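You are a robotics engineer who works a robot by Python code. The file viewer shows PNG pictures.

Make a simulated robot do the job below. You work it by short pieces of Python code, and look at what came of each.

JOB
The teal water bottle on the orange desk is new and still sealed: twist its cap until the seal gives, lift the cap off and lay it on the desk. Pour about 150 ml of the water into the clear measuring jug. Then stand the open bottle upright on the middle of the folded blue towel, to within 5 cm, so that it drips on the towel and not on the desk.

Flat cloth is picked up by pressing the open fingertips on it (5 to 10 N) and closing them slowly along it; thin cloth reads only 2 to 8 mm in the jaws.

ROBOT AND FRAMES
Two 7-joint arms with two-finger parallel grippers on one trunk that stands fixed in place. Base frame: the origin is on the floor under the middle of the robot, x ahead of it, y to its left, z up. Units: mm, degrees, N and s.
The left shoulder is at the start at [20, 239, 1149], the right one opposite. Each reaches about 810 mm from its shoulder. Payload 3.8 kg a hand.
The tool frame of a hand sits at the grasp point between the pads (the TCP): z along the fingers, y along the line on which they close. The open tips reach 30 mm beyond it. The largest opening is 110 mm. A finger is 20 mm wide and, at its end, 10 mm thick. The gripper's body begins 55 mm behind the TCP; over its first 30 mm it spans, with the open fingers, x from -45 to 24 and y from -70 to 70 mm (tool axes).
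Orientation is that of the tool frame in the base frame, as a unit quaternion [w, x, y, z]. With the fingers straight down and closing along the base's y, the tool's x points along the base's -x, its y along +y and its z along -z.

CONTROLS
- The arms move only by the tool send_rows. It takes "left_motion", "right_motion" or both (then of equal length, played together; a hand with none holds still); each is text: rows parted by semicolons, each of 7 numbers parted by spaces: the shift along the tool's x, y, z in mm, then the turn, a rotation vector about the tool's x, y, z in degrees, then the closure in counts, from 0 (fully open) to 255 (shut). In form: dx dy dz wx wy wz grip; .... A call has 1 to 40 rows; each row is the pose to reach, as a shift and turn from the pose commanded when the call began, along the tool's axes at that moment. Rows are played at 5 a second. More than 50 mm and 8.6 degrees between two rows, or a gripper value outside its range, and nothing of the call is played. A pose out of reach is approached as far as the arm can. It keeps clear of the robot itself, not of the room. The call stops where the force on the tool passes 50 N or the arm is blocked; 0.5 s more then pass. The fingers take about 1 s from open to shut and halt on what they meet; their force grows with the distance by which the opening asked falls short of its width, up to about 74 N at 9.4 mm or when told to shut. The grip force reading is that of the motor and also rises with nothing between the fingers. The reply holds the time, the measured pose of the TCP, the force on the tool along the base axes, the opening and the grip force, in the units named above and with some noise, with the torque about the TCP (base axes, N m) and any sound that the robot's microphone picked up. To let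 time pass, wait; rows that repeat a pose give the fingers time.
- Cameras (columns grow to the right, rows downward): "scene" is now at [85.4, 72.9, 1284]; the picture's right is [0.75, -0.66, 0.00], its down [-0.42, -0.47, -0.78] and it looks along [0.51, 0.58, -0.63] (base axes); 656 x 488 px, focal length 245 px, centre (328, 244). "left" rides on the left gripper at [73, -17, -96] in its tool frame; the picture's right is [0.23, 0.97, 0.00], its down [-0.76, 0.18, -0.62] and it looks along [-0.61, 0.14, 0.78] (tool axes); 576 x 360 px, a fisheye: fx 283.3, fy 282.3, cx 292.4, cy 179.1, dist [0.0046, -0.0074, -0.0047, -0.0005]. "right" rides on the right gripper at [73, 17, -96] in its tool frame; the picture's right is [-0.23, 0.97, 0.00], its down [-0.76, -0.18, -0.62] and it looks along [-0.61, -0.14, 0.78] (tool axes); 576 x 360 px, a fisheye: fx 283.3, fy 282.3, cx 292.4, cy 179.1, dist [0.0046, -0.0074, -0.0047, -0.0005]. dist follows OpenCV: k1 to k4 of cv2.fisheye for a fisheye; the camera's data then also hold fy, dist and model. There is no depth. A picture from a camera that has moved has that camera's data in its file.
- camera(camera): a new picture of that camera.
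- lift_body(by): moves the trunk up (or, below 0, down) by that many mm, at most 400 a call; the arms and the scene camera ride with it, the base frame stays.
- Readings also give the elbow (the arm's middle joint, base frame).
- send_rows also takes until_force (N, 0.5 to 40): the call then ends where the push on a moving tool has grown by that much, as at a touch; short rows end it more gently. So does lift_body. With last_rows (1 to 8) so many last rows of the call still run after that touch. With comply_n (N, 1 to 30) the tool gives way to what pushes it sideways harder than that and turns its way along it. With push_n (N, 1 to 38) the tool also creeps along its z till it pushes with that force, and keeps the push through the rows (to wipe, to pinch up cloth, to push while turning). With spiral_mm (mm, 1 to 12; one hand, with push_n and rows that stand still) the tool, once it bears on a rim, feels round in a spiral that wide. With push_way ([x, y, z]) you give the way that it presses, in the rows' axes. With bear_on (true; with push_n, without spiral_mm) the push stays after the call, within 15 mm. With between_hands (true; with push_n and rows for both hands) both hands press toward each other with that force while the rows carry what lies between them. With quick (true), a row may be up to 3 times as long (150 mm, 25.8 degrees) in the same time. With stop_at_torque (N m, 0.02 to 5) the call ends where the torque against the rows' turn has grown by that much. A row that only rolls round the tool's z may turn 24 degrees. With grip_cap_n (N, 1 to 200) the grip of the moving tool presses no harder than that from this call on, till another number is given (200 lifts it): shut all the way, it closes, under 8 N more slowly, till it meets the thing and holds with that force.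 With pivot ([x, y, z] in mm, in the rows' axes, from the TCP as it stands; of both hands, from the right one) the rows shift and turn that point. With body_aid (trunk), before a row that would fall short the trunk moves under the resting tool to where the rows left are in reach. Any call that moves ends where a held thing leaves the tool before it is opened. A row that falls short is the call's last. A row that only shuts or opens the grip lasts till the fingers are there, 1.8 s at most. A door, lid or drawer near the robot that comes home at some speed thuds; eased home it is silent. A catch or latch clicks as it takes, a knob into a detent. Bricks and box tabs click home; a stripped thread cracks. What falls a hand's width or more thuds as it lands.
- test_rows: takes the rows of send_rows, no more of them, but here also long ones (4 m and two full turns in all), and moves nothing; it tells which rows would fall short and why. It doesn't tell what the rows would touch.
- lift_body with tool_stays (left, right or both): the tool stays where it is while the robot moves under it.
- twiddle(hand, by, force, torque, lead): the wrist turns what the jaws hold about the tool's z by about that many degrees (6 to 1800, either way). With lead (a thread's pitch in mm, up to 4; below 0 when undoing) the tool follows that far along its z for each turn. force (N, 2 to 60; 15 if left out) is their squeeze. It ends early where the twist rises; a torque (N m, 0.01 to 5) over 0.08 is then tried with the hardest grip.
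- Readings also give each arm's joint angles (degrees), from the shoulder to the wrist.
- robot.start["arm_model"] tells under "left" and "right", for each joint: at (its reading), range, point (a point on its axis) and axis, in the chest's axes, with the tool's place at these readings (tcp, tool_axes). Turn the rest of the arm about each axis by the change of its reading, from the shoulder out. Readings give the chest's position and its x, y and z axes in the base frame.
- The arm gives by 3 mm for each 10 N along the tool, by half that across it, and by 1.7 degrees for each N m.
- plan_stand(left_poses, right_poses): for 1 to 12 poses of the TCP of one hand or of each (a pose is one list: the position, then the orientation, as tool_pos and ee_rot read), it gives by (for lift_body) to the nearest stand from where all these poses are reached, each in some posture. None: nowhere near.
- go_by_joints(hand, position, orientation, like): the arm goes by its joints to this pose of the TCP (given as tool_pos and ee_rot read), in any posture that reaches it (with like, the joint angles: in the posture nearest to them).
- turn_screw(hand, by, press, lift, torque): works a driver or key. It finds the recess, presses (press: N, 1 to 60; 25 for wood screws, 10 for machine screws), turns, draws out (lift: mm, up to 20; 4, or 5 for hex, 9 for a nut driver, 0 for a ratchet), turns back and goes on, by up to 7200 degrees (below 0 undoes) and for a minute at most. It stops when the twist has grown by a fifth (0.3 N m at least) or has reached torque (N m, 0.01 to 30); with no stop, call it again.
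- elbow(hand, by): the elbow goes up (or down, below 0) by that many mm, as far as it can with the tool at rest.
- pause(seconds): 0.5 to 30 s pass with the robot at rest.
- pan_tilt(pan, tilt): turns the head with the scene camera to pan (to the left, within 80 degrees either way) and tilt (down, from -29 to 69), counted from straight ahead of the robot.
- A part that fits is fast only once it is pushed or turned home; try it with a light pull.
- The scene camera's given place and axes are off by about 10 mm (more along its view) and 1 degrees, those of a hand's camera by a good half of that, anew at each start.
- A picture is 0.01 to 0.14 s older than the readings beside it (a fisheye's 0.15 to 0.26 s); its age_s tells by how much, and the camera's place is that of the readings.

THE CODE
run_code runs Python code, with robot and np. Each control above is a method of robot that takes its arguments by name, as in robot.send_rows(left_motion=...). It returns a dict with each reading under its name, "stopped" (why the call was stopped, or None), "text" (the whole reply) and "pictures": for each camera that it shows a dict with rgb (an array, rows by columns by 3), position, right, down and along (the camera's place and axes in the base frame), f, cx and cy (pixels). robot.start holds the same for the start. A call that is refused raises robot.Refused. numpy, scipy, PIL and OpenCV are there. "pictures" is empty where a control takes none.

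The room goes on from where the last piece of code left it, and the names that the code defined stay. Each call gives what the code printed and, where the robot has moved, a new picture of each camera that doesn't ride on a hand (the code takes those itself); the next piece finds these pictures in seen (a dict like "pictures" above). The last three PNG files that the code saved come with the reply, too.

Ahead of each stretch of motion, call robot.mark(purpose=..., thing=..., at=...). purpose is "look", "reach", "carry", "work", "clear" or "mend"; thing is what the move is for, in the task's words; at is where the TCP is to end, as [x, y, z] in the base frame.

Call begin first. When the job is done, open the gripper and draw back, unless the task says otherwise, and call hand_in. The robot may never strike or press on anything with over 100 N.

Request:
begin()

```text
The code runs in /workdir/runs/start0.
time_s: 0.0
left_tool_pos: [313.4, 329.4, 1189.9]
left_ee_rot: [0.0, 0.0, 1.0, 0.0]
left_contact_force: [-0.6, 0.2, 0.2]
left_wrist_torque: [-0.02, -0.01, 0.01]
left_width: 110.0
left_finger_force: 0.1
left_joint angles: [-4.0, 127.4, 27.6, 115.0, 132.7, -91.3, 36.3]
left_elbow: [62.6, 485.9, 1354.2]
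right_tool_pos: [450.8, 28.1, 1185.6]
right_ee_rot: [0.0, 0.0, 1.0, 0.0]
right_contact_force: [0.0, 1.0, -0.2]
right_wrist_torque: [-0.02, 0.02, 0.01]
right_width: 110.0
right_finger_force: 0.0
right_joint angles: [105.6, 0.3, -69.1, 65.3, 96.4, -115.2, 69.3]
right_elbow: [326.3, -213.1, 1246.6]
trunk travel left (down, up): [-246.0, 324.0]
chest position: [0.3, -0.7, 1148.4]
chest axes: [[1.0, -0.0002, 0.0], [0.0002, 1.0, 0.0], [0.0, 0.0, 1.0]]
head pan, tilt: [48.5, 39.1]
at 0 s; pictures: scene
```

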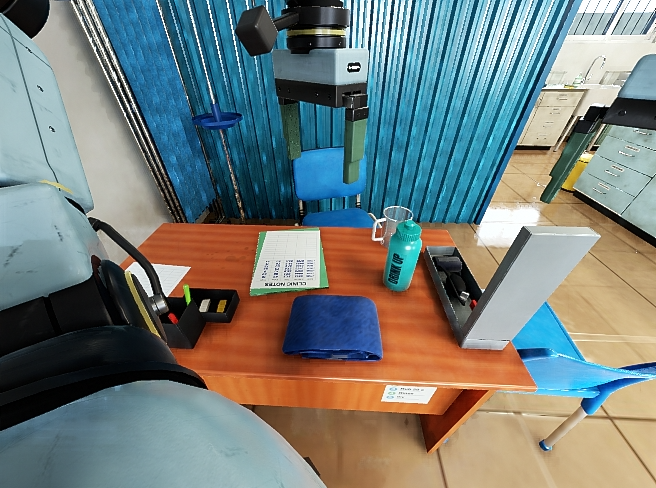

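```python
import numpy as np, cv2
from PIL import Image
print(robot.start.keys())
print(robot.start['arm_model'])
def save(p,name,scale=1,crop=None):
    im=Image.fromarray(p['rgb'])
    if crop: im=im.crop(crop)
    im=im.resize((int(im.width*scale),int(im.height*scale)),Image.LANCZOS); im.save(name)
S0=robot.camera(camera='scene')['pictures']['scene']
L0=robot.camera(camera='left')['pictures']['left']
R0=robot.camera(camera='right')['pictures']['right']
for p in (S0,L0,R0): print({k:v for k,v in p.items() if k!='rgb'})
save(S0,'s.png',4,(260,180,540,420)); save(L0,'l.png',2); save(R0,'r.png',2)
```

```text
dict_keys(['stopped', 'text', 'time_s', 'left_tool_pos', 'left_ee_rot', 'left_contact_force', 'left_wrist_torque', 'left_width', 'left_finger_force', 'left_joint angles', 'left_elbow', 'right_tool_pos', 'right_ee_rot', 'right_contact_force', 'right_wrist_torque', 'right_width', 'right_finger_force', 'right_joint angles', 'right_elbow', 'trunk travel left (down, up)', 'chest position', 'chest axes', 'head pan, tilt', 'pictures', 'arm_model'])
{'left': {'at': [-3.98, 127.36, 27.64, 114.96, 132.67, -91.26, 36.27], 'range': [[-66.0, 170.0], [-23.0, 147.0], [-147.0, 147.0], [2.0, 144.0], [-164.0, 164.0], [-115.0, 115.0], [-172.0, 172.0]], 'point': [[20.0, 169.8, 0.0], [20.0, 238.8, 0.0], [24.1, 315.7, 58.6], [60.5, 486.7, 204.2], [149.8, 448.3, 226.4], [313.0, 328.8, 230.9], [313.1, 328.8, 175.9]], 'axis': [[0.0, -1.0, 0.0], [0.9976, 0.0, -0.0694], [-0.0421, -0.7948, -0.6054], [0.4139, 0.5376, -0.7346], [-0.8067, 0.5906, -0.0223], [-0.5907, -0.8069, -0.0007], [-0.0007, -0.0003, 1.0]], 'slides': [False, False, False, False, False, False, False], 'tcp': [313.2, 328.8, 40.9], 'tool_axes': [[-1.0, -0.0011, -0.0007], [-0.0011, 1.0, 0.0003], [0.0007, 0.0003, -1.0]]}, 'right':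 {'at': [105.62, 0.27, -69.14, 65.26, 96.38, -115.16, 69.3], 'range': [[-66.0, 170.0], [-23.0, 147.0], [-147.0, 147.0], [2.0, 144.0], [-164.0, 164.0], [-115.0, 115.0], [-172.0, 172.0]], 'point': [[20.0, -169.8, 0.0], [20.0, -238.8, 0.0], [113.1, -239.3, 26.0], [327.8, -212.7, 97.0], [385.2, -143.8, 140.5], [450.0, 27.6, 226.5], [450.0, 27.6, 171.5]], 'axis': [[0.0, -1.0, 0.0], [0.2693, 0.0, -0.9631], [0.963, -0.0048, 0.2693], [-0.2533, -0.3561, 0.8995], [0.3198, 0.8467, 0.4252], [0.9355, -0.3533, 0.0], [0.0, 0.0, -1.0]], 'slides': [False, False, False, False, False, False, False], 'tcp': [449.9, 27.6, 36.5], 'tool_axes': [[-1.0, -0.0002, 0.0], [-0.0002, 1.0, 0.0], [0.0, 0.0, -1.0]]}}
{'position': array([  85.4,   72.9, 1284. ]), 'right': array([ 0.7493, -0.6622,  0.    ]), 'down': array([-0.4179, -0.4728, -0.7758]), 'along': array([ 0.5137,  0.5813, -0.631 ]), 'f': 244.6, 'cx': 328.0, 'cy': 244.0, 'age_s': 0.051}
{'position': array([ 240.9,  310.9, 1285.3]), 'right': array([-2.286e-01,  9.735e-01,  1.000e-04]), 'down': array([0.7611, 0.1787, 0.6236]), 'along': array([ 0.6071,  0.1427, -0.7818]), 'f': 283.3, 'cx': 292.4, 'cy': 179.1, 'fy': 282.3, 'dist': array([ 0.0046, -0.0074, -0.0047, -0.0005]), 'model': 'fisheye', 'age_s': 0.166}
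{'position': array([ 377.5,   44.8, 1280.3]), 'right': array([0.2274, 0.9737, 0.0013]), 'down': array([ 0.7618, -0.1788,  0.6226]), 'along': array([ 0.6066, -0.1407, -0.7825]), 'f': 283.3, 'cx': 292.4, 'cy': 179.1, 'fy': 282.3, 'dist': array([ 0.0046, -0.0074, -0.0047, -0.0005]), 'model': 'fisheye', 'age_s': 0.212}
at 0 s; pictures: s.png, l.png, r.png
```

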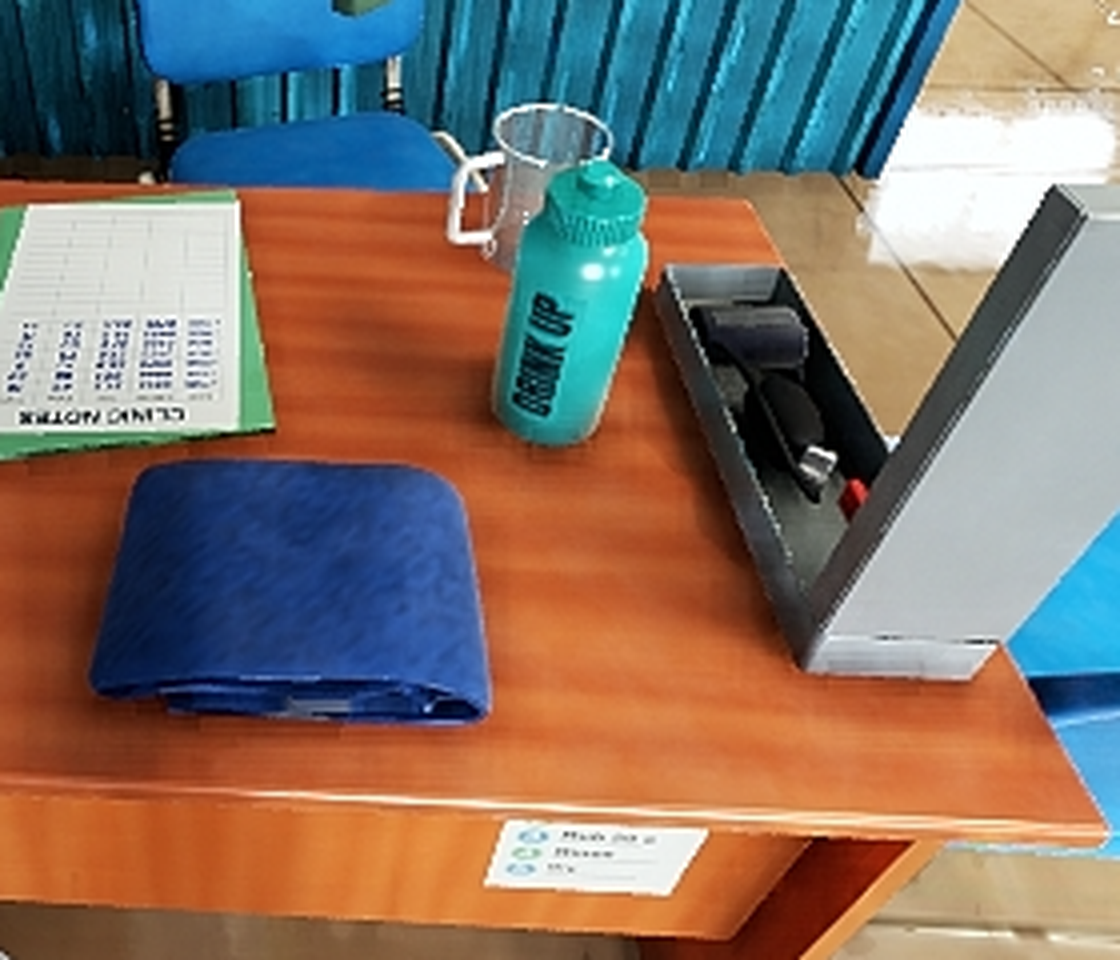

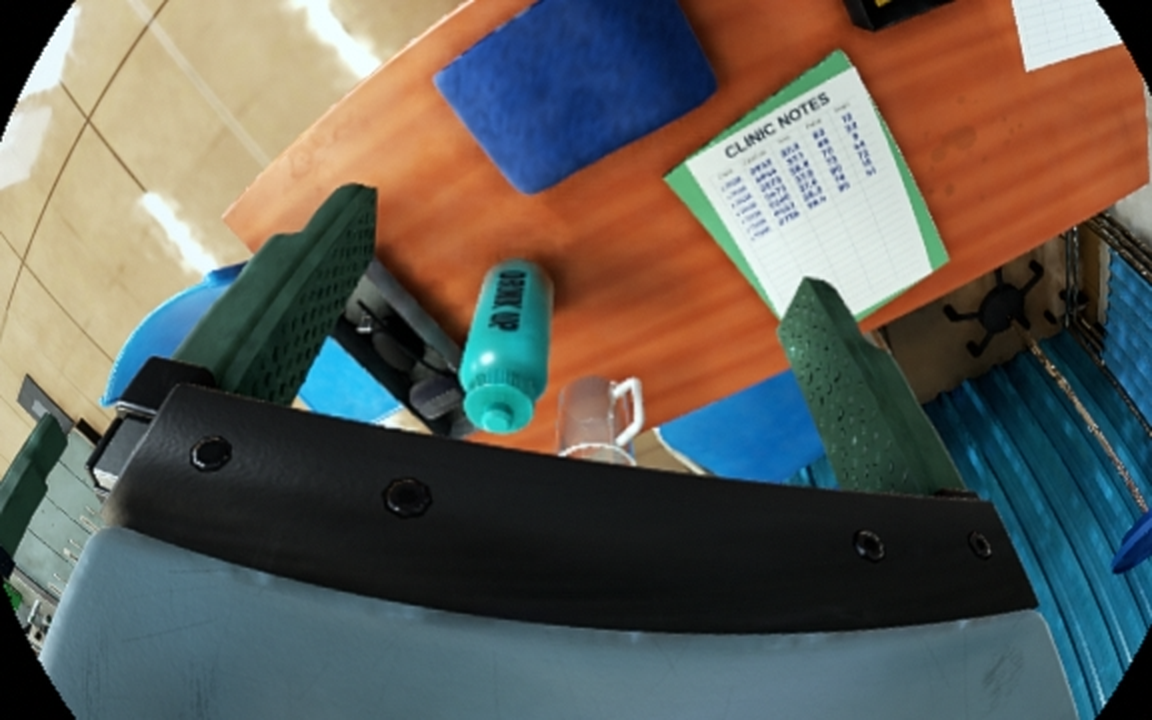

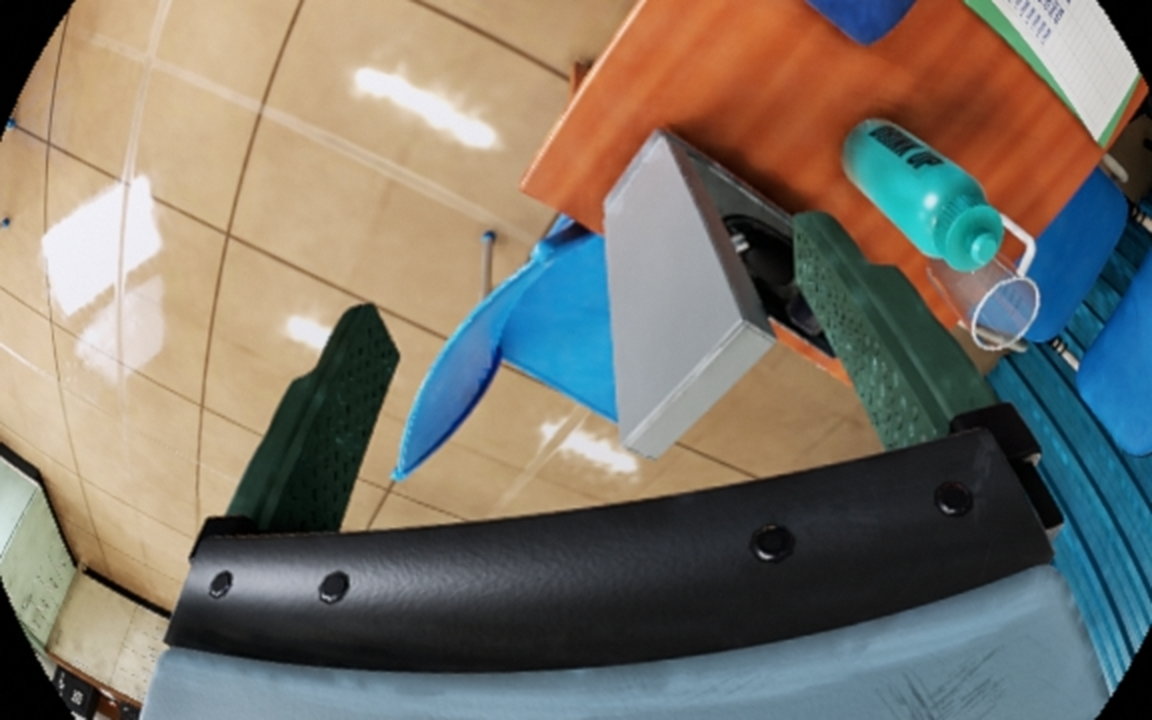

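```python
def ray(p,u,v):
    if p.get('model')=='fisheye':
        K=np.array([[p['f'],0,p['cx']],[0,p['fy'],p['cy']],[0,0,1.]])
        xd=(u-p['cx'])/p['f']; yd=(v-p['cy'])/p['fy']; td=np.hypot(xd,yd); k=p['dist']; t=td
        for i in range(20): t=td/(1+k[0]*t**2+k[1]*t**4+k[2]*t**6+k[3]*t**8)
        s=np.sin(t)/max(td,1e-9); c=np.array([xd*s,yd*s,np.cos(t)])
    else:
        c=np.array([(u-p['cx'])/p['f'],(v-p['cy'])/p['f'],1.])
    d=c[0]*np.array(p['right'])+c[1]*np.array(p['down'])+c[2]*np.array(p['along'])
    return np.array(p['position'],float),d/np.linalg.norm(d)
def proj(p,X):
    X=np.atleast_2d(np.array(X,float))-p['position']
    x=X@p['right'];y=X@p['down'];z=X@p['along']
    if p.get('model')=='fisheye':
        r=np.hypot(x,y);t=np.arctan2(r,z);k=p['dist'];td=t*(1+k[0]*t**2+k[1]*t**4+k[2]*t**6+k[3]*t**8)
        o=np.c_[p['cx']+p['f']*td*x/r,p['cy']+p['fy']*td*y/r]
    else: o=np.c_[p['cx']+p['f']*x/z,p['cy']+p['f']*y/z]
    return o
def tri(obs):
    A=np.zeros((3,3));b=np.zeros(3);rs=[ray(*o) for o in obs]
    for o,d in rs:
        M=np.eye(3)-np.outer(d,d);A+=M;b+=M@o
    X=np.linalg.solve(A,b)
    return X.round(1),[round(float(np.linalg.norm(np.cross(X-o,d))),1) for o,d in rs]
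def onz(p,u,v,z):
    o,d=ray(p,u,v);return (o+d*(z-o[2])/d[2]).round(1)
from PIL import ImageDraw
def zoom(p,name,box,s=8,pts=None,step=10):
    im=Image.fromarray(p['rgb']).crop(box); im=im.resize((im.width*s,im.height*s),Image.BICUBIC)
    d=ImageDraw.Draw(im)
    for u in range((box[0]//step+1)*step,box[2],step):
        x=(u-box[0]+.5)*s; d.line([x,0,x,8],fill='yellow'); d.text((x+2,8),str(u),fill='yellow')
    for v in range((box[1]//step+1)*step,box[3],step):
        y=(v-box[1]+.5)*s; d.line([0,y,8,y],fill='yellow'); d.text((10,y-4),str(v),fill='yellow')
    if pts is not None:
        for u,v in proj(p,pts):
            x=(u-box[0]+.5)*s;y=(v-box[1]+.5)*s; d.ellipse([x-1.2,y-1.2,x+1.2,y+1.2],fill='red')
    im.save(name)
zoom(S0,'s.png',(350,195,450,305),8)
zoom(L0,'l.png',(215,115,335,245),8)
zoom(R0,'r.png',(410,50,535,185),8)
```

```text
at 0 s; pictures: s.png, l.png, r.png
```

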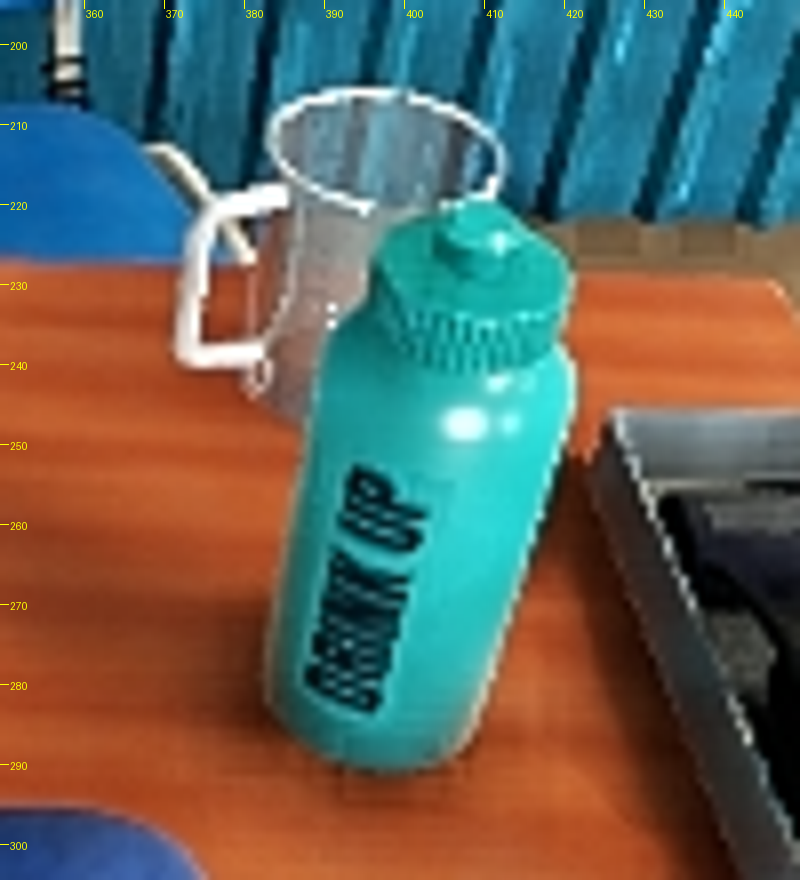

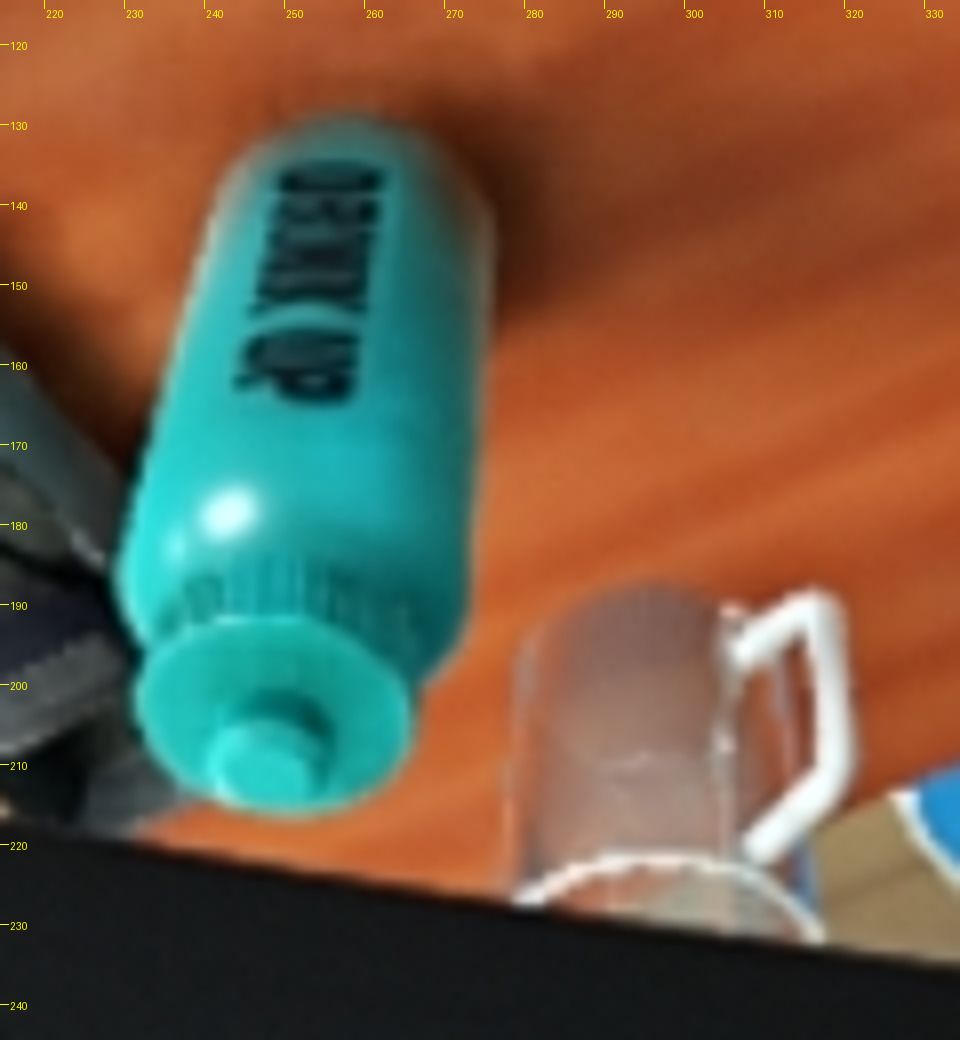

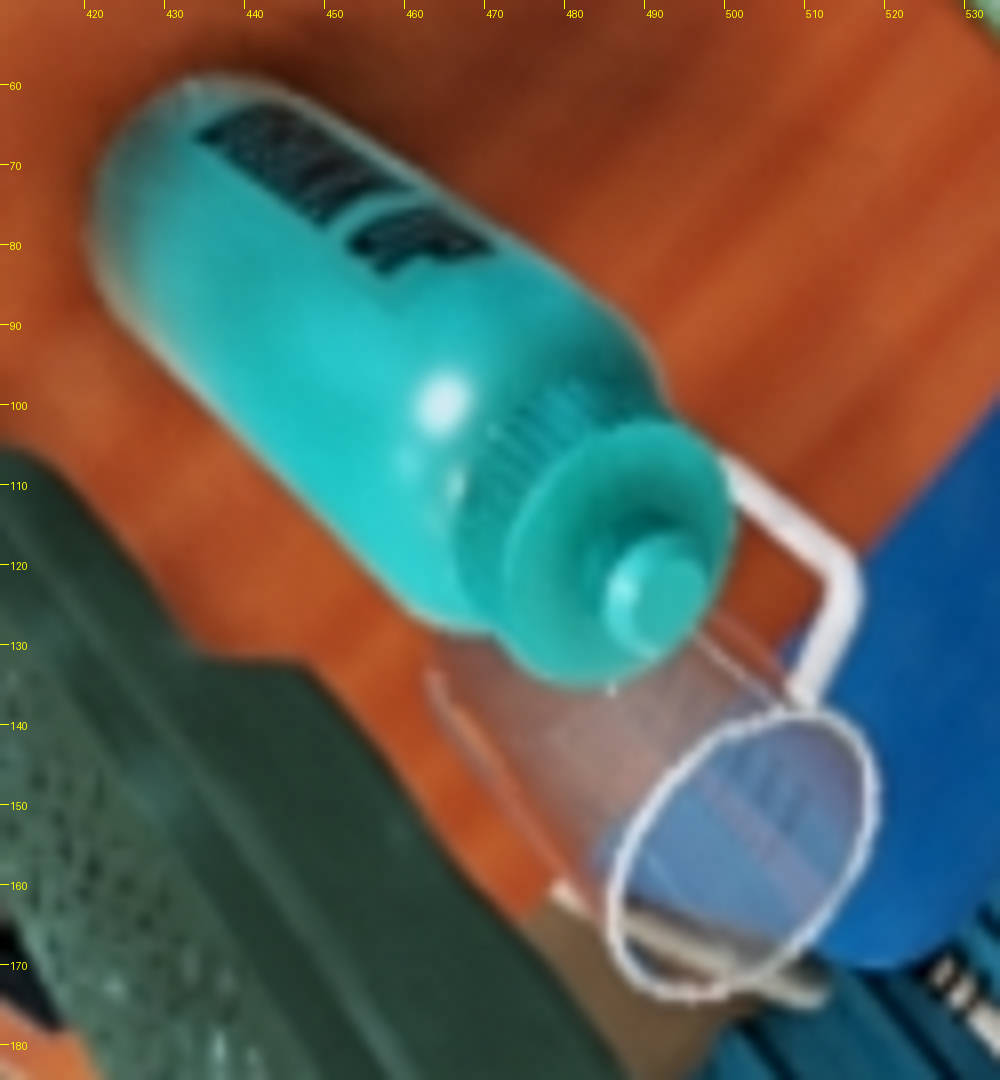

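```python
print('nub',tri([(S0,410,222.5),(L0,247.3,211.5),(R0,492.5,124.7)]), tri([(L0,247.3,211.5),(R0,492.5,124.7)]))
print('cap',tri([(S0,408.5,227),(L0,248.5,203.5),(R0,487,118.5)]),tri([(L0,248.5,203.5),(R0,487,118.5)]))
print('jug',tri([(S0,397.5,213),(R0,502,156)]))
print('jug handle top',tri([(S0,384.5,218.7),(L0,309,220.5),(R0,509.5,136.5)]))
print('desk corner',tri([(S0,536,388),(L0,111.5,108),(R0,260.5,94.5)]))
print('folder',tri([(S0,328.3,287),(L0,332,89)]))
print('folder far',tri([(S0,318.5,227.8),(R0,552,73.5)]))
print('folder left',tri([(S0,250,295),(L0,420,24)]))
print('lid',tri([(S0,523.5,226),(R0,388,169.5)]),tri([(S0,600,236),(R0,310,222)]))
zoom(S0,'s.png',(230,200,420,410),5,step=20)
zoom(S0,'s2.png',(400,200,620,410),5,step=20)
zoom(R0,'r.png',(240,0,576,240),4,step=20)
```

```text
nub (array([602.9, 321.2, 931.7]), [11.6, 7.4, 7.2]) (array([601.9, 315.1, 940.3]), [3.5, 3.5])
cap (array([599.8, 320.6, 916.4]), [10.4, 6.8, 6.8]) (array([599.9, 315. , 922.4]), [3.8, 3.8])
jug (array([804.1, 490.2, 792.5]), [0.6, 0.6])
jug handle top (array([717.5, 472.5, 818.1]), [12.5, 8.3, 8.0])
desk corner (array([571.8, -71.3, 707.8]), [7.8, 6.5, 6.9])
folder (array([423.6, 445.6, 705.3]), [5.9, 5.9])
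folder far (array([633.9, 759.7, 669.7]), [6.9, 6.9])
folder left (array([226.8, 586.1, 695.4]), [2.7, 2.7])
lid (array([ 578.2,  109.1, 1036.2]), [1.3, 1.3]) (array([ 636.5,   11.8, 1039. ]), [4.6, 4.6])
at 0 s; pictures: s.png, s2.png, r.png
```

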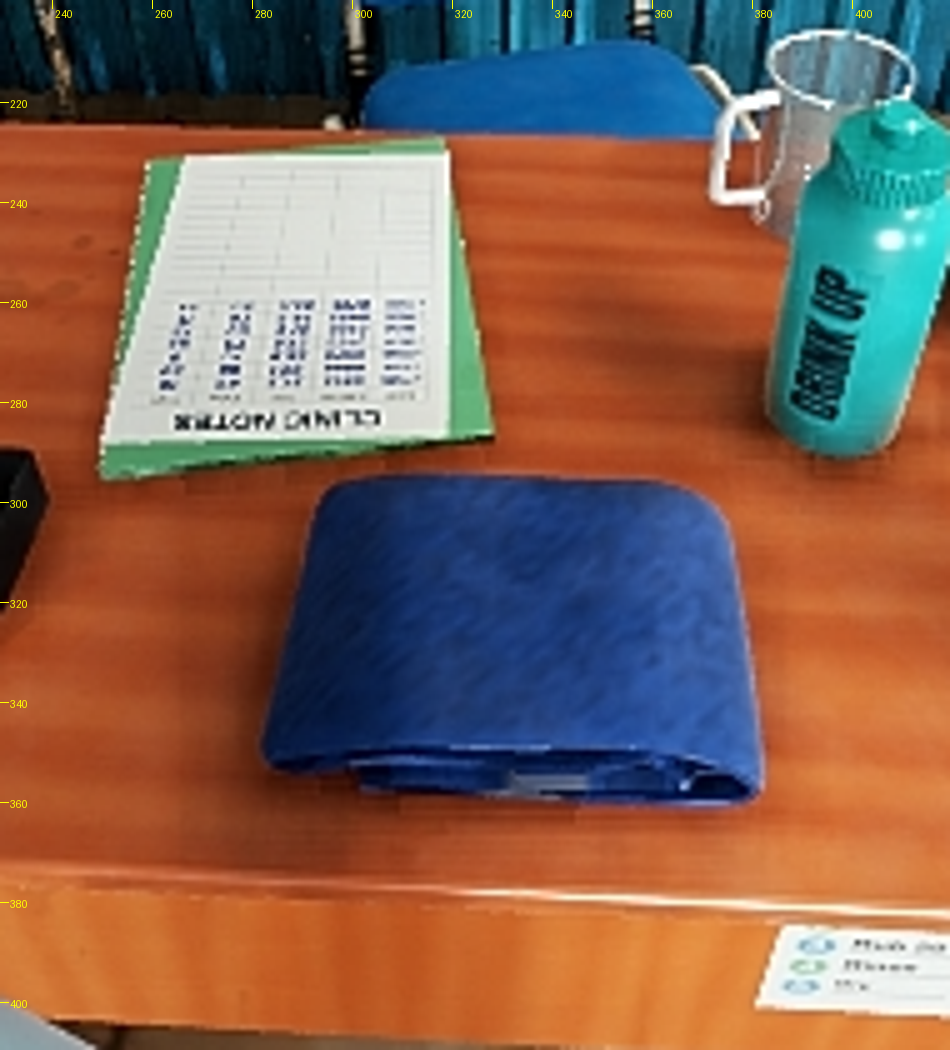

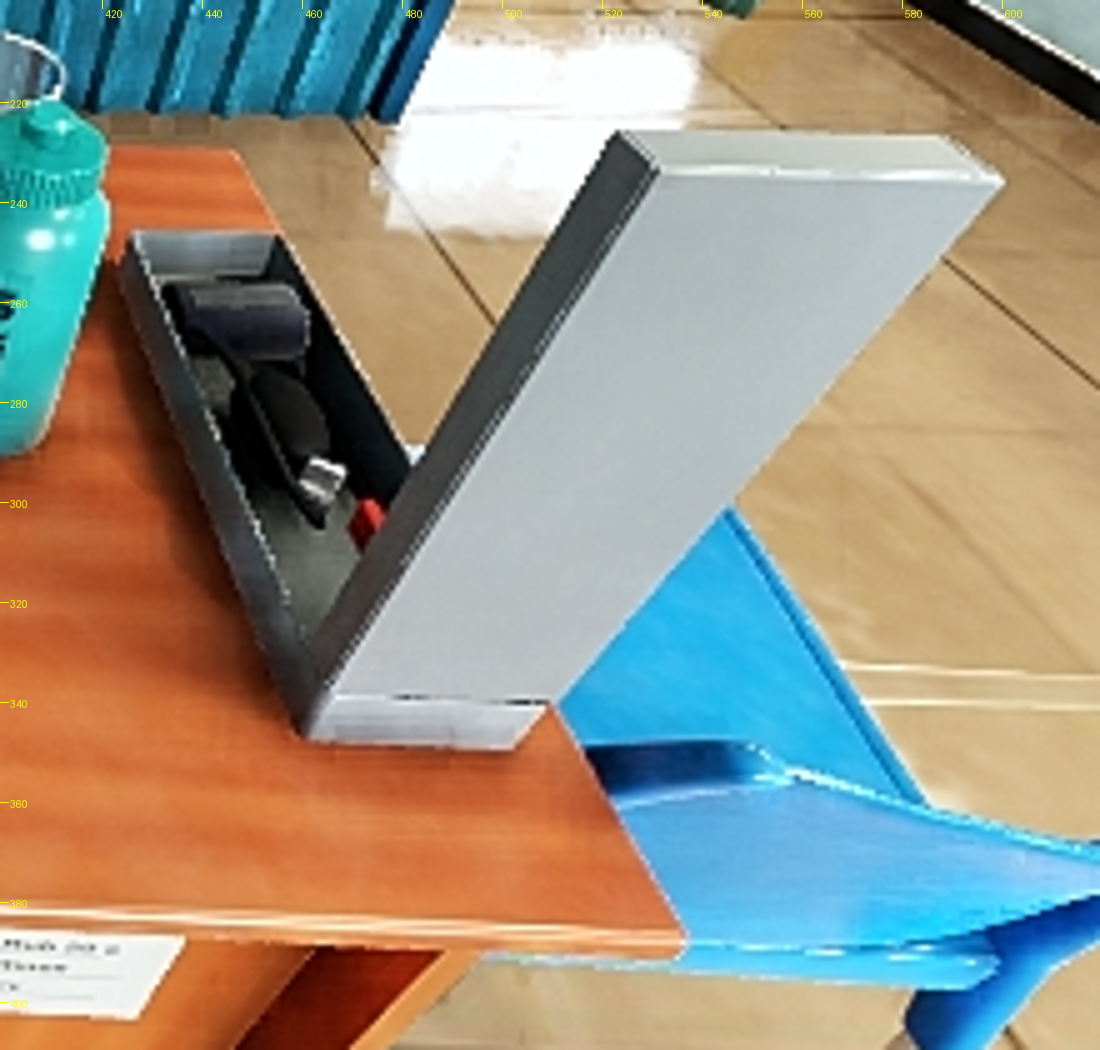

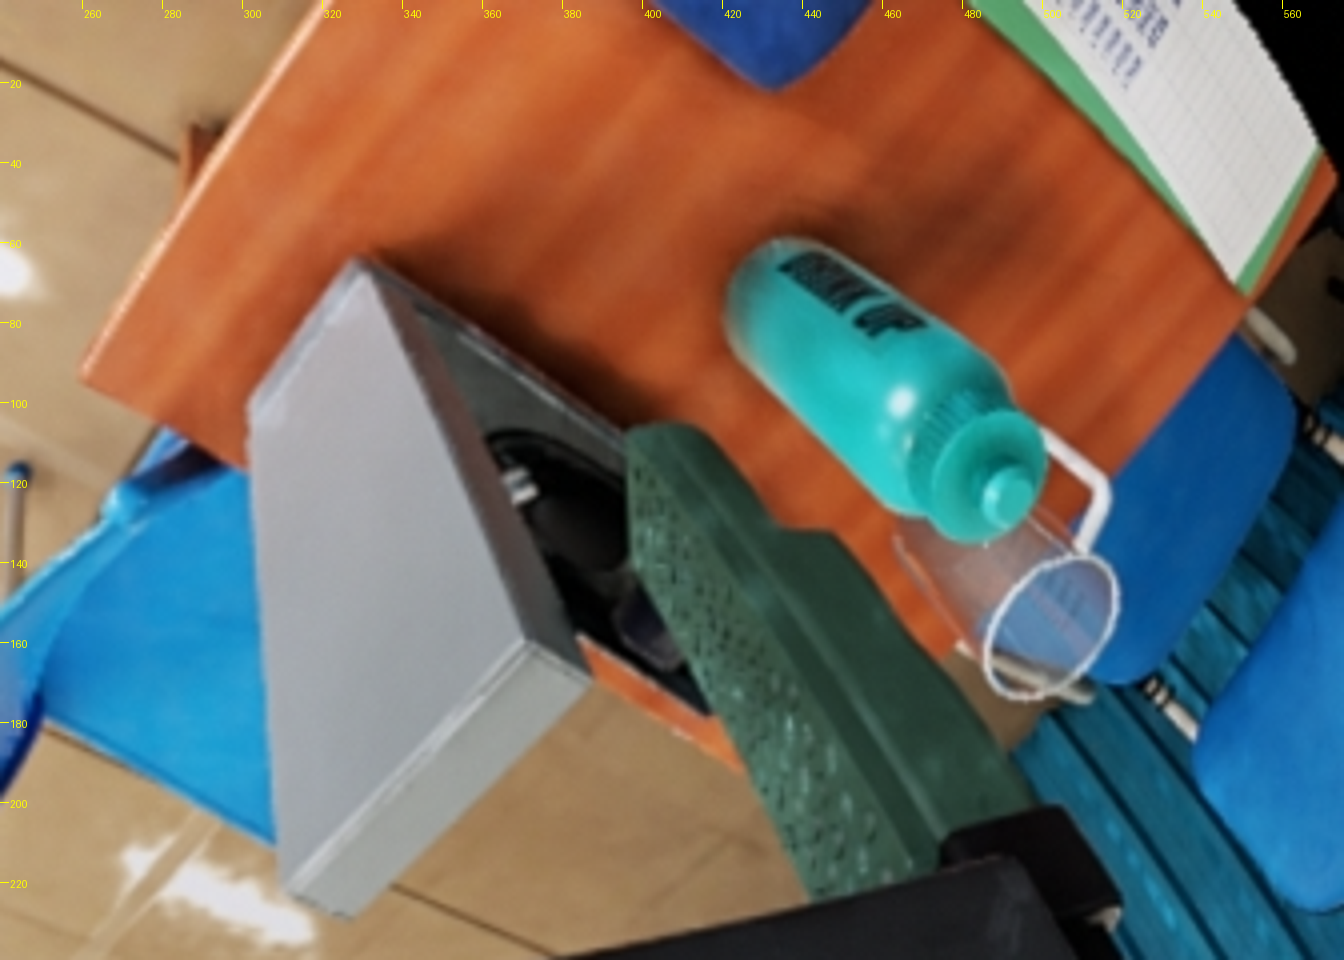

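```python
zoom(L0,'l.png',(320,0,576,180),5,step=20)
zoom(L0,'l2.png',(90,0,370,180),5,step=20)
zoom(S0,'s.png',(230,0,400,200),6,step=20)
```

```text
at 0 s; pictures: l.png, l2.png, s.png
```

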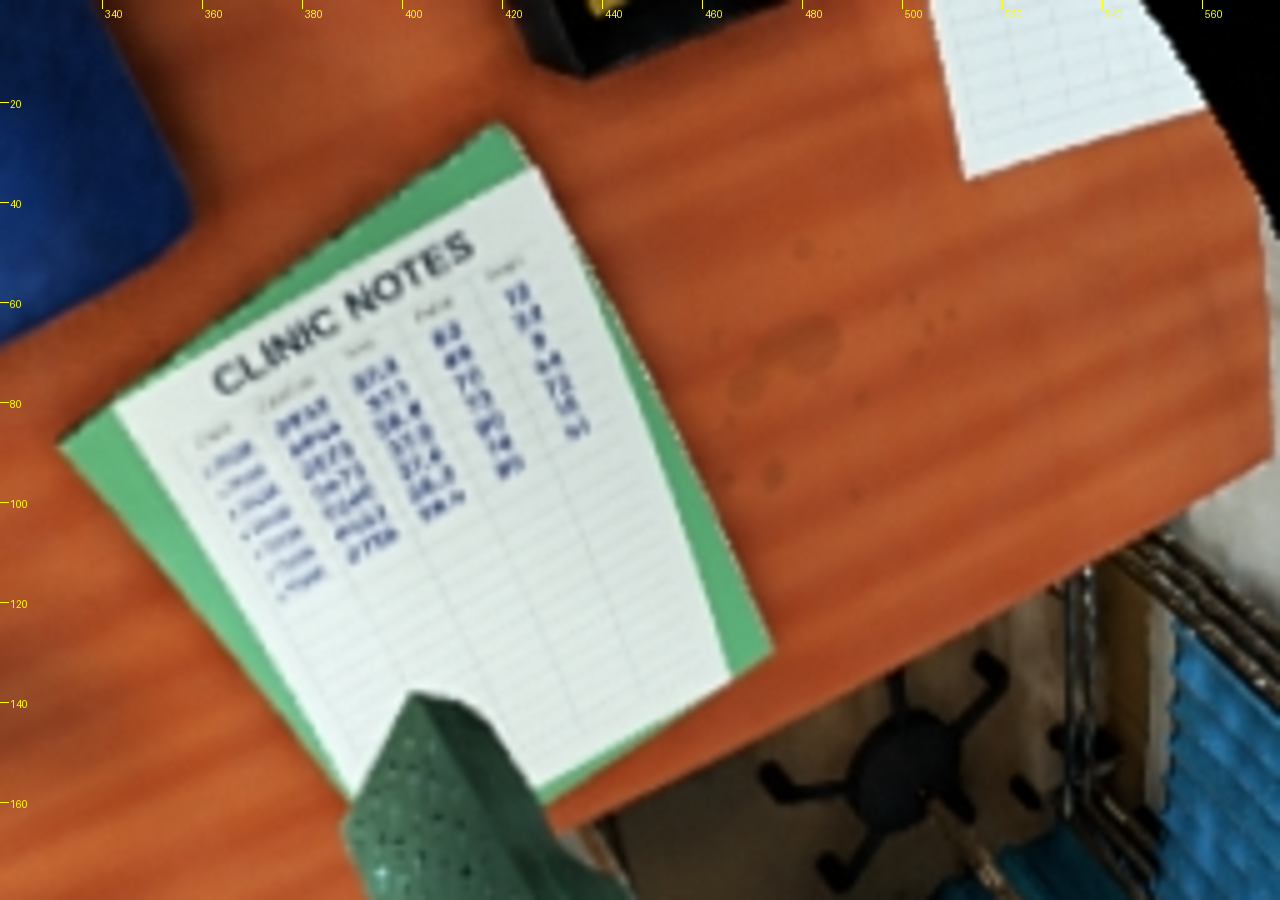

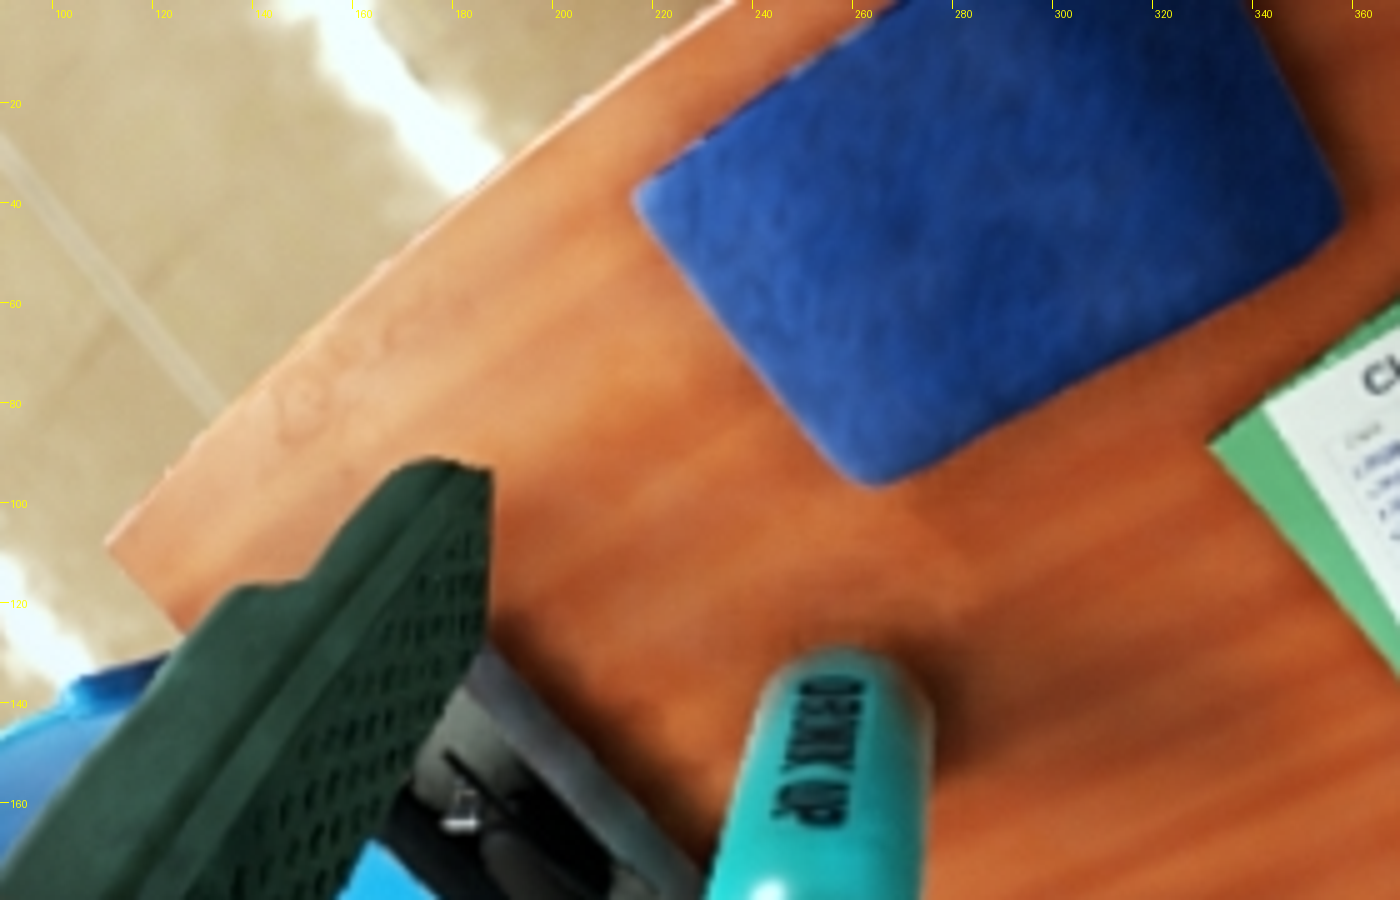

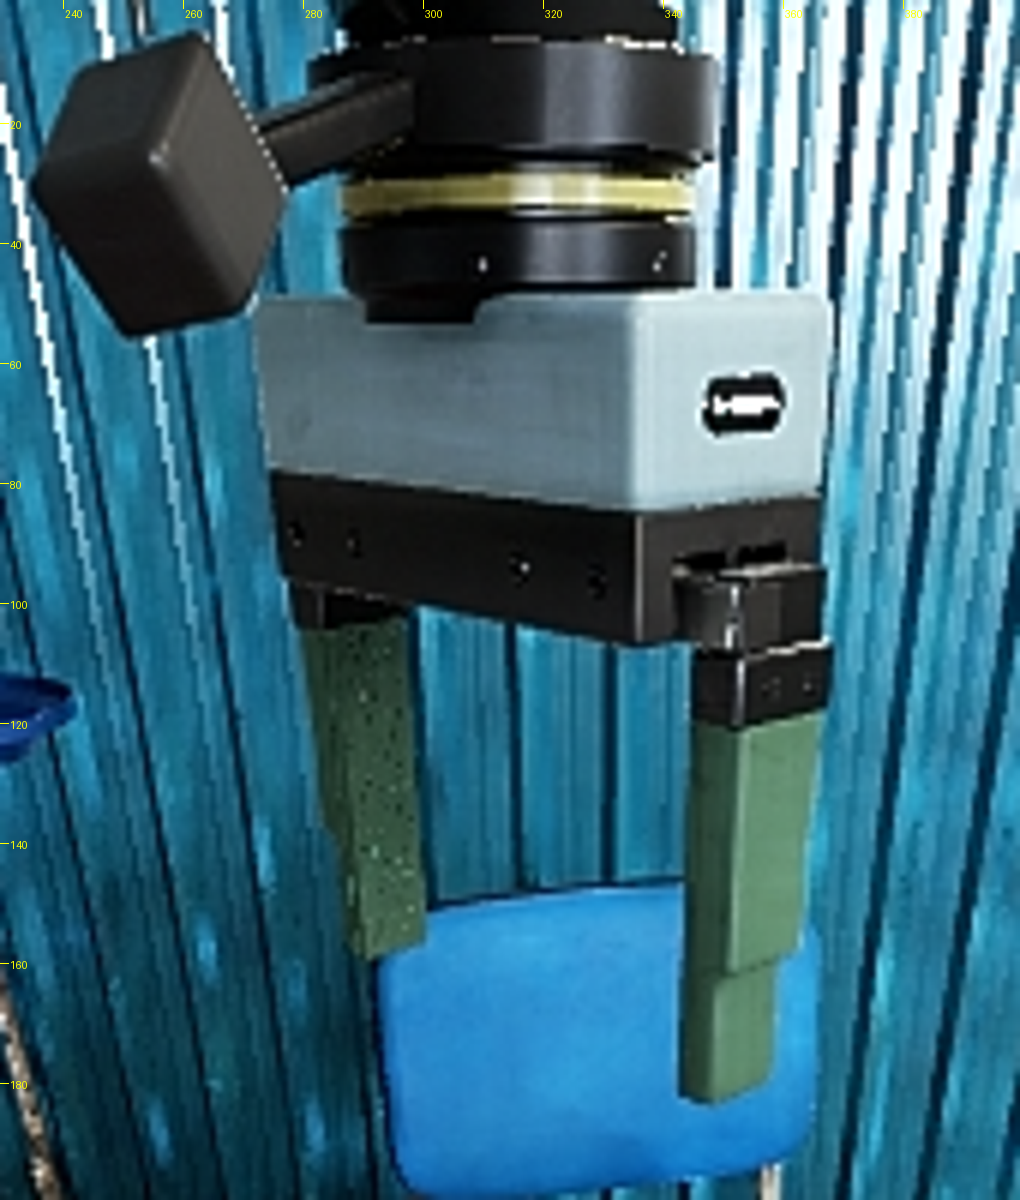

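```python
from scipy.spatial.transform import Rotation as Rot, Slerp
from scipy.optimize import least_squares
tl=np.array(robot.start['left_tool_pos']);tr=np.array(robot.start['right_tool_pos'])
tips=lambda t:np.array([t+[a,b,-30] for b in(-55,55) for a in(-10,10)])
print(proj(S0,tips(tl)).round(1),proj(L0,tips(tl)).round(1),proj(R0,tips(tr)).round(1),proj(S0,tips(tr)).round(1),sep='\n')
zoom(R0,'r.png',(150,90,440,220),4,step=20,pts=tips(tr))
zoom(S0,'s.png',(500,90,656,220),6,step=20,pts=tips(tr))
zoom(S0,'s2.png',(100,200,260,360),6,step=20)
```

```text
[[351.8 172.3]
 [362.6 168.2]
 [299.7 150.4]
 [310.1 147.6]]
[[191.6 104.2]
 [190.  138. ]
 [397.6 147.1]
 [383.3 175.2]]
[[189.7 148.6]
 [204.  176.8]
 [396.6 106. ]
 [397.8 139.7]]
[[723.5 241.9]
 [721.6 232.6]
 [563.6 195.2]
 [568.  189.7]]
at 0 s; pictures: r.png, s.png, s2.png
```

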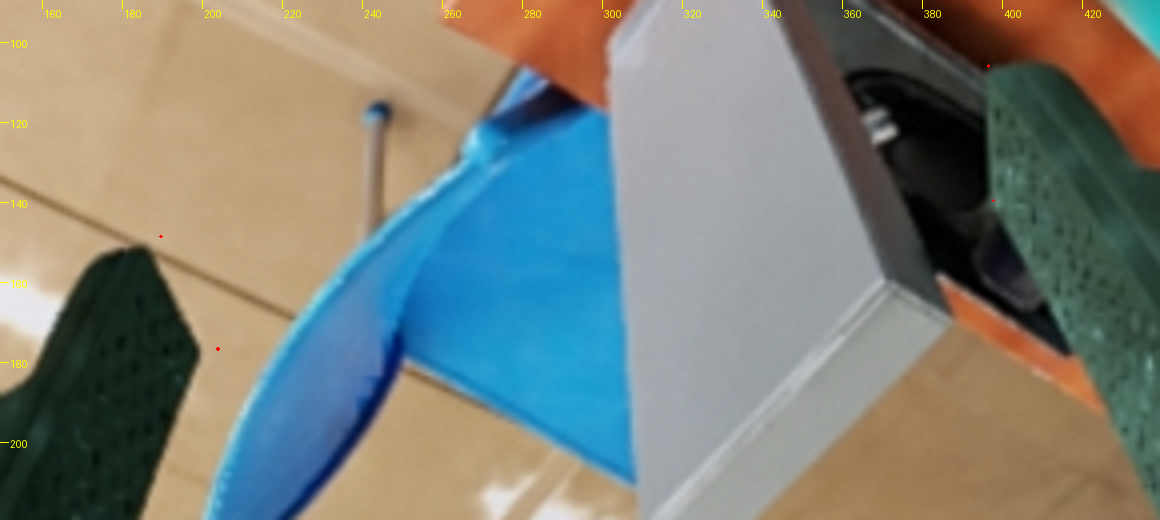

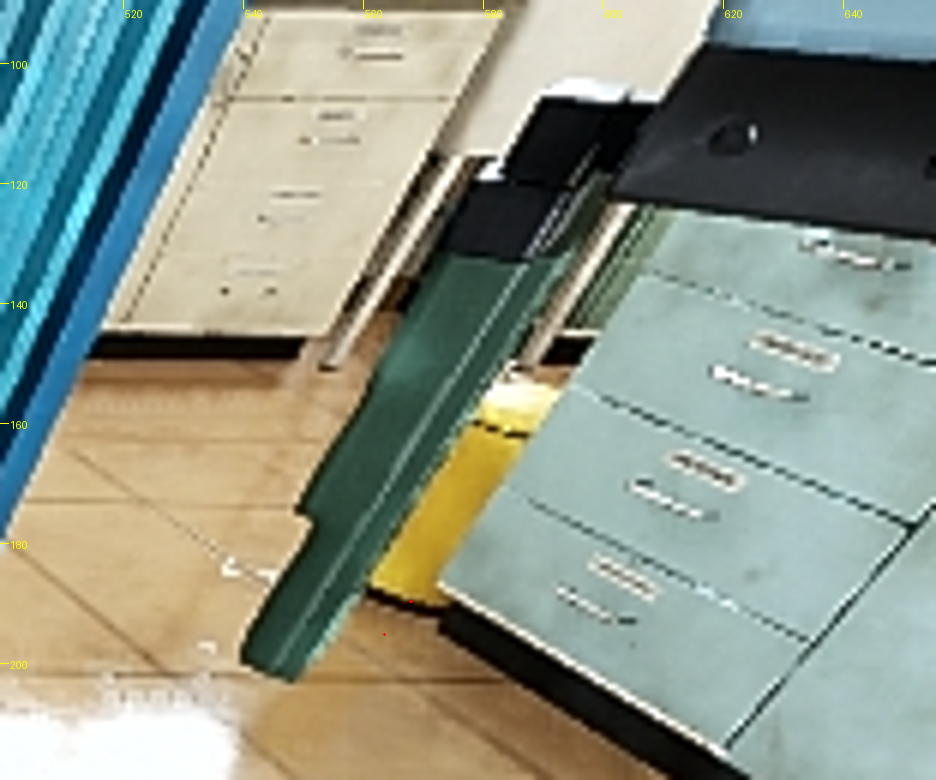

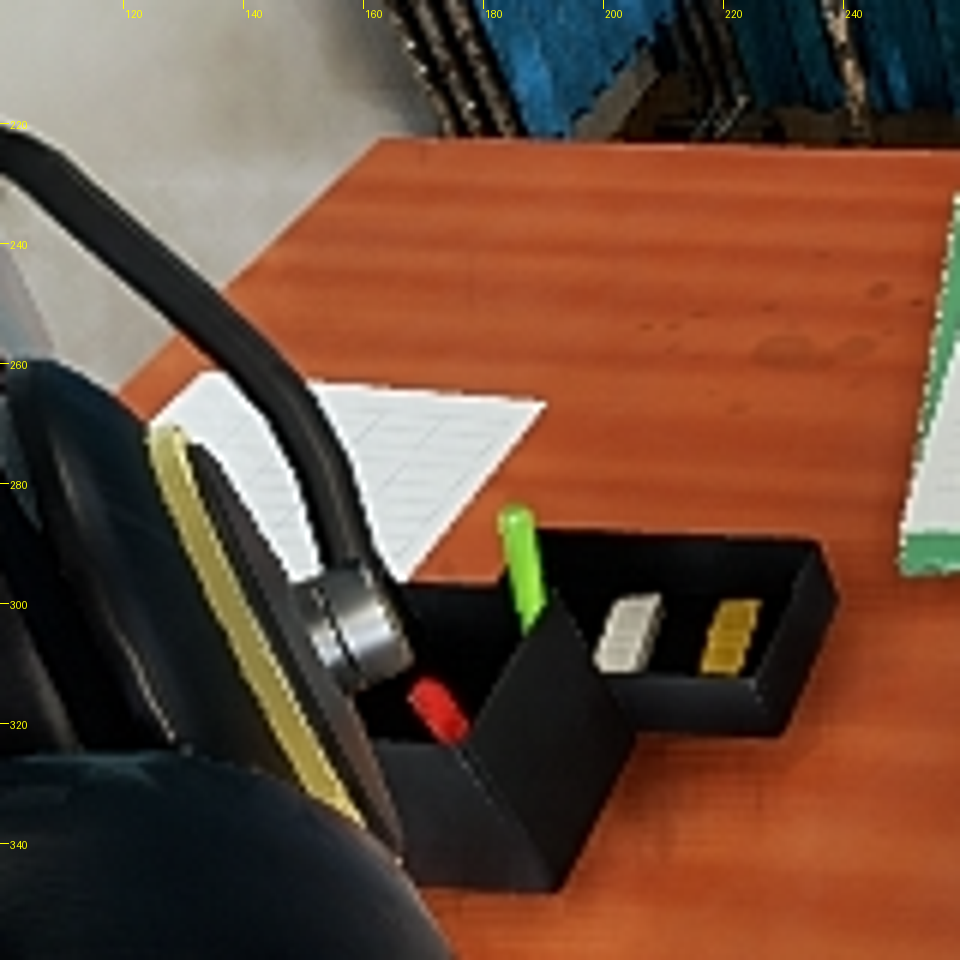

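```python
def fix(p,c):
    M=np.array([p['right'],p['down'],p['along']]).T
    q=dict(p); q['position']=np.array(p['position'])+M@c[:3]
    M2=M@Rot.from_rotvec(np.radians(c[3:6])).as_matrix()
    q['right'],q['down'],q['along']=M2.T
    return q
PIC={'S0':(S0,0),'L0':(L0,1),'R0':(R0,2)}
PTS={ # name: (obs, z offset over desk or None)
'nub':([('S0',410,222.5),('L0',247.3,211.5),('R0',492.5,124.7)],None),
'cap':([('S0',408.5,227),('L0',248.5,203.5),('R0',487,118.5)],None),
'jug':([('S0',397.5,213),('R0',502,156)],None),
'jh':([('S0',384.5,218.7),('L0',309,220.5),('R0',509.5,136.5)],None),
'dc':([('S0',536.3,387),('L0',110.8,108),('R0',259.7,93.5)],0),
'dfl':([('S0',162.5,222.5),('L0',574,90.5)],0),
'pap':([('S0',190.5,266.3),('L0',512.7,35.7)],0),
'f1':([('S0',328.3,286.5),('L0',331.5,88.7)],1),
'f2':([('S0',249.3,295.3),('L0',419.7,23.5)],1),
'f3':([('S0',258.5,231.5),('L0',474.3,129.5)],1),
'f4':([('S0',318.3,227),('R0',551.5,74)],1),
'p1':([('S0',319.5,286.8),('L0',342,80.3)],1),
'p2':([('S0',249.5,288.3),('L0',427,32.7)],1),
'p3':([('S0',266.5,230.5),('L0',465.8,135),('R0',569,37)],1),
'p4':([('S0',319.3,229.8),('R0',548.3,71)],1),
'lid1':([('S0',523,225.5),('R0',387.5,169.5)],None),
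'lid2':([('S0',600.3,235.8),('R0',310,222)],None),
'lid3':([('S0',531,234),('R0',371.3,159.7)],None),
'lid4':([('S0',588,226.8),('R0',326,229)],None),
}
KNOWN=[('S0',tips(tl)[0],343,182.3),('S0',tips(tl)[2],290.5,159),('S0',tips(tl)[3],300.3,156.3),('S0',tips(tr)[2],548.5,203.3),
('L0',tips(tl)[0],188,93.5),('L0',tips(tl)[1],187.3,126),('L0',tips(tl)[2],402,138),('L0',tips(tl)[3],388,164),
('R0',tips(tr)[0],186.3,151.5),('R0',tips(tr)[1],199.5,177.5),('R0',tips(tr)[2],396.3,107),('R0',tips(tr)[3],396.8,138.5)]
def bundle(verbose=True):
    names=list(PTS)
    X0=[tri([(PIC[n][0],u,v) for n,u,v in PTS[k][0]])[0] for k in names]
    x0=np.r_[np.zeros(18),710,4,np.ravel(X0)]
    def res(x):
        C=x[:18].reshape(3,6);P={n:fix(p,C[i]) for n,(p,i) in PIC.items()};X=x[20:].reshape(-1,3);r=[]
        r+=list(C[0]/[7,7,12,.8,.8,.8])+list(C[1]/[4,4,6,.5,.5,.5])+list(C[2]/[4,4,6,.5,.5,.5])+[(x[19]-4)/3]
        for k,Xk in zip(names,X):
            for n,u,v in PTS[k][0]: r+=list((proj(P[n],Xk)[0]-[u,v])/0.7)
            if PTS[k][1] is not None: r.append((Xk[2]-x[18]-PTS[k][1]*x[19])/1.)
        for n,Xk,u,v in KNOWN: r+=list((proj(P[n],Xk)[0]-[u,v])/(1. if n[0]=='S' else 2.5))
        return np.array(r)
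    s=least_squares(res,x0,loss='soft_l1')
    cov=np.linalg.inv(s.jac.T@s.jac);sd=np.sqrt(np.diag(cov))
    C=s.x[:18].reshape(3,6)
    if verbose:
        print('cost',s.cost,'n',len(s.fun));print(C.round(2));print('desk',s.x[18:20].round(1),sd[18].round(1))
        for k,Xk,e in zip(names,s.x[20:].reshape(-1,3),sd[20:].reshape(-1,3)):print(k,Xk.round(1),e.round(1))
    return C,s.x[18],dict(zip(names,s.x[20:].reshape(-1,3)))
C,ZD,XP=bundle()
```

```text
cost 42.88719475840392 n 140
[[  8.13 -11.37  -0.68   0.14   0.66   0.81]
 [ -0.74   3.95   5.12  -0.4    0.11   0.26]
 [  0.7   -0.34   0.97   0.06   0.08  -0.14]]
desk [718.    4.5] 6.9
nub [602.6 316.1 942.7] [3.6 2.2 3.7]
cap [600.1 315.7 926.5] [3.7 2.3 3.9]
jug [753.6 440.5 847.6] [9.5 7.4 9.1]
jh [712.8 461.9 834.7] [6.4 4.6 6.4]
dc [572.6 -70.  718. ] [4.9 3.3 6.9]
dfl [ 159.8 1177.8  718. ] [ 6.2 15.9  6.9]
pap [153.6 823.9 718.1] [4.7 9.3 6.9]
f1 [432.6 441.3 722.5] [3.9 3.9 6.8]
f2 [238.5 574.8 722.5] [3.4 5.4 6.8]
f3 [422.5 838.1 722.5] [5.  9.7 6.9]
f4 [614.1 703.1 722.6] [6.2 8.3 6.9]
p1 [409.5 457.4 722.6] [3.8 4.1 6.9]
p2 [251.1 597.8 722.6] [3.5 5.7 6.8]
p3 [448.  820.8 722.4] [5.4 9.6 6.9]
p4 [604.9 686.  722.6] [6.1 8.1 6.9]
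lid1 [ 554.5  101.  1063.3] [2.8 1.2 2.7]
lid2 [ 608.3   12.1 1064.4] [4.8 1.6 3.7]
lid3 [ 540.    85.4 1062. ] [2.6 1.1 2.6]
lid4 [ 624.4   28.5 1064.5] [5.2 1.5 3.8]
at 0 s; pictures: none, as the robot has not moved
```

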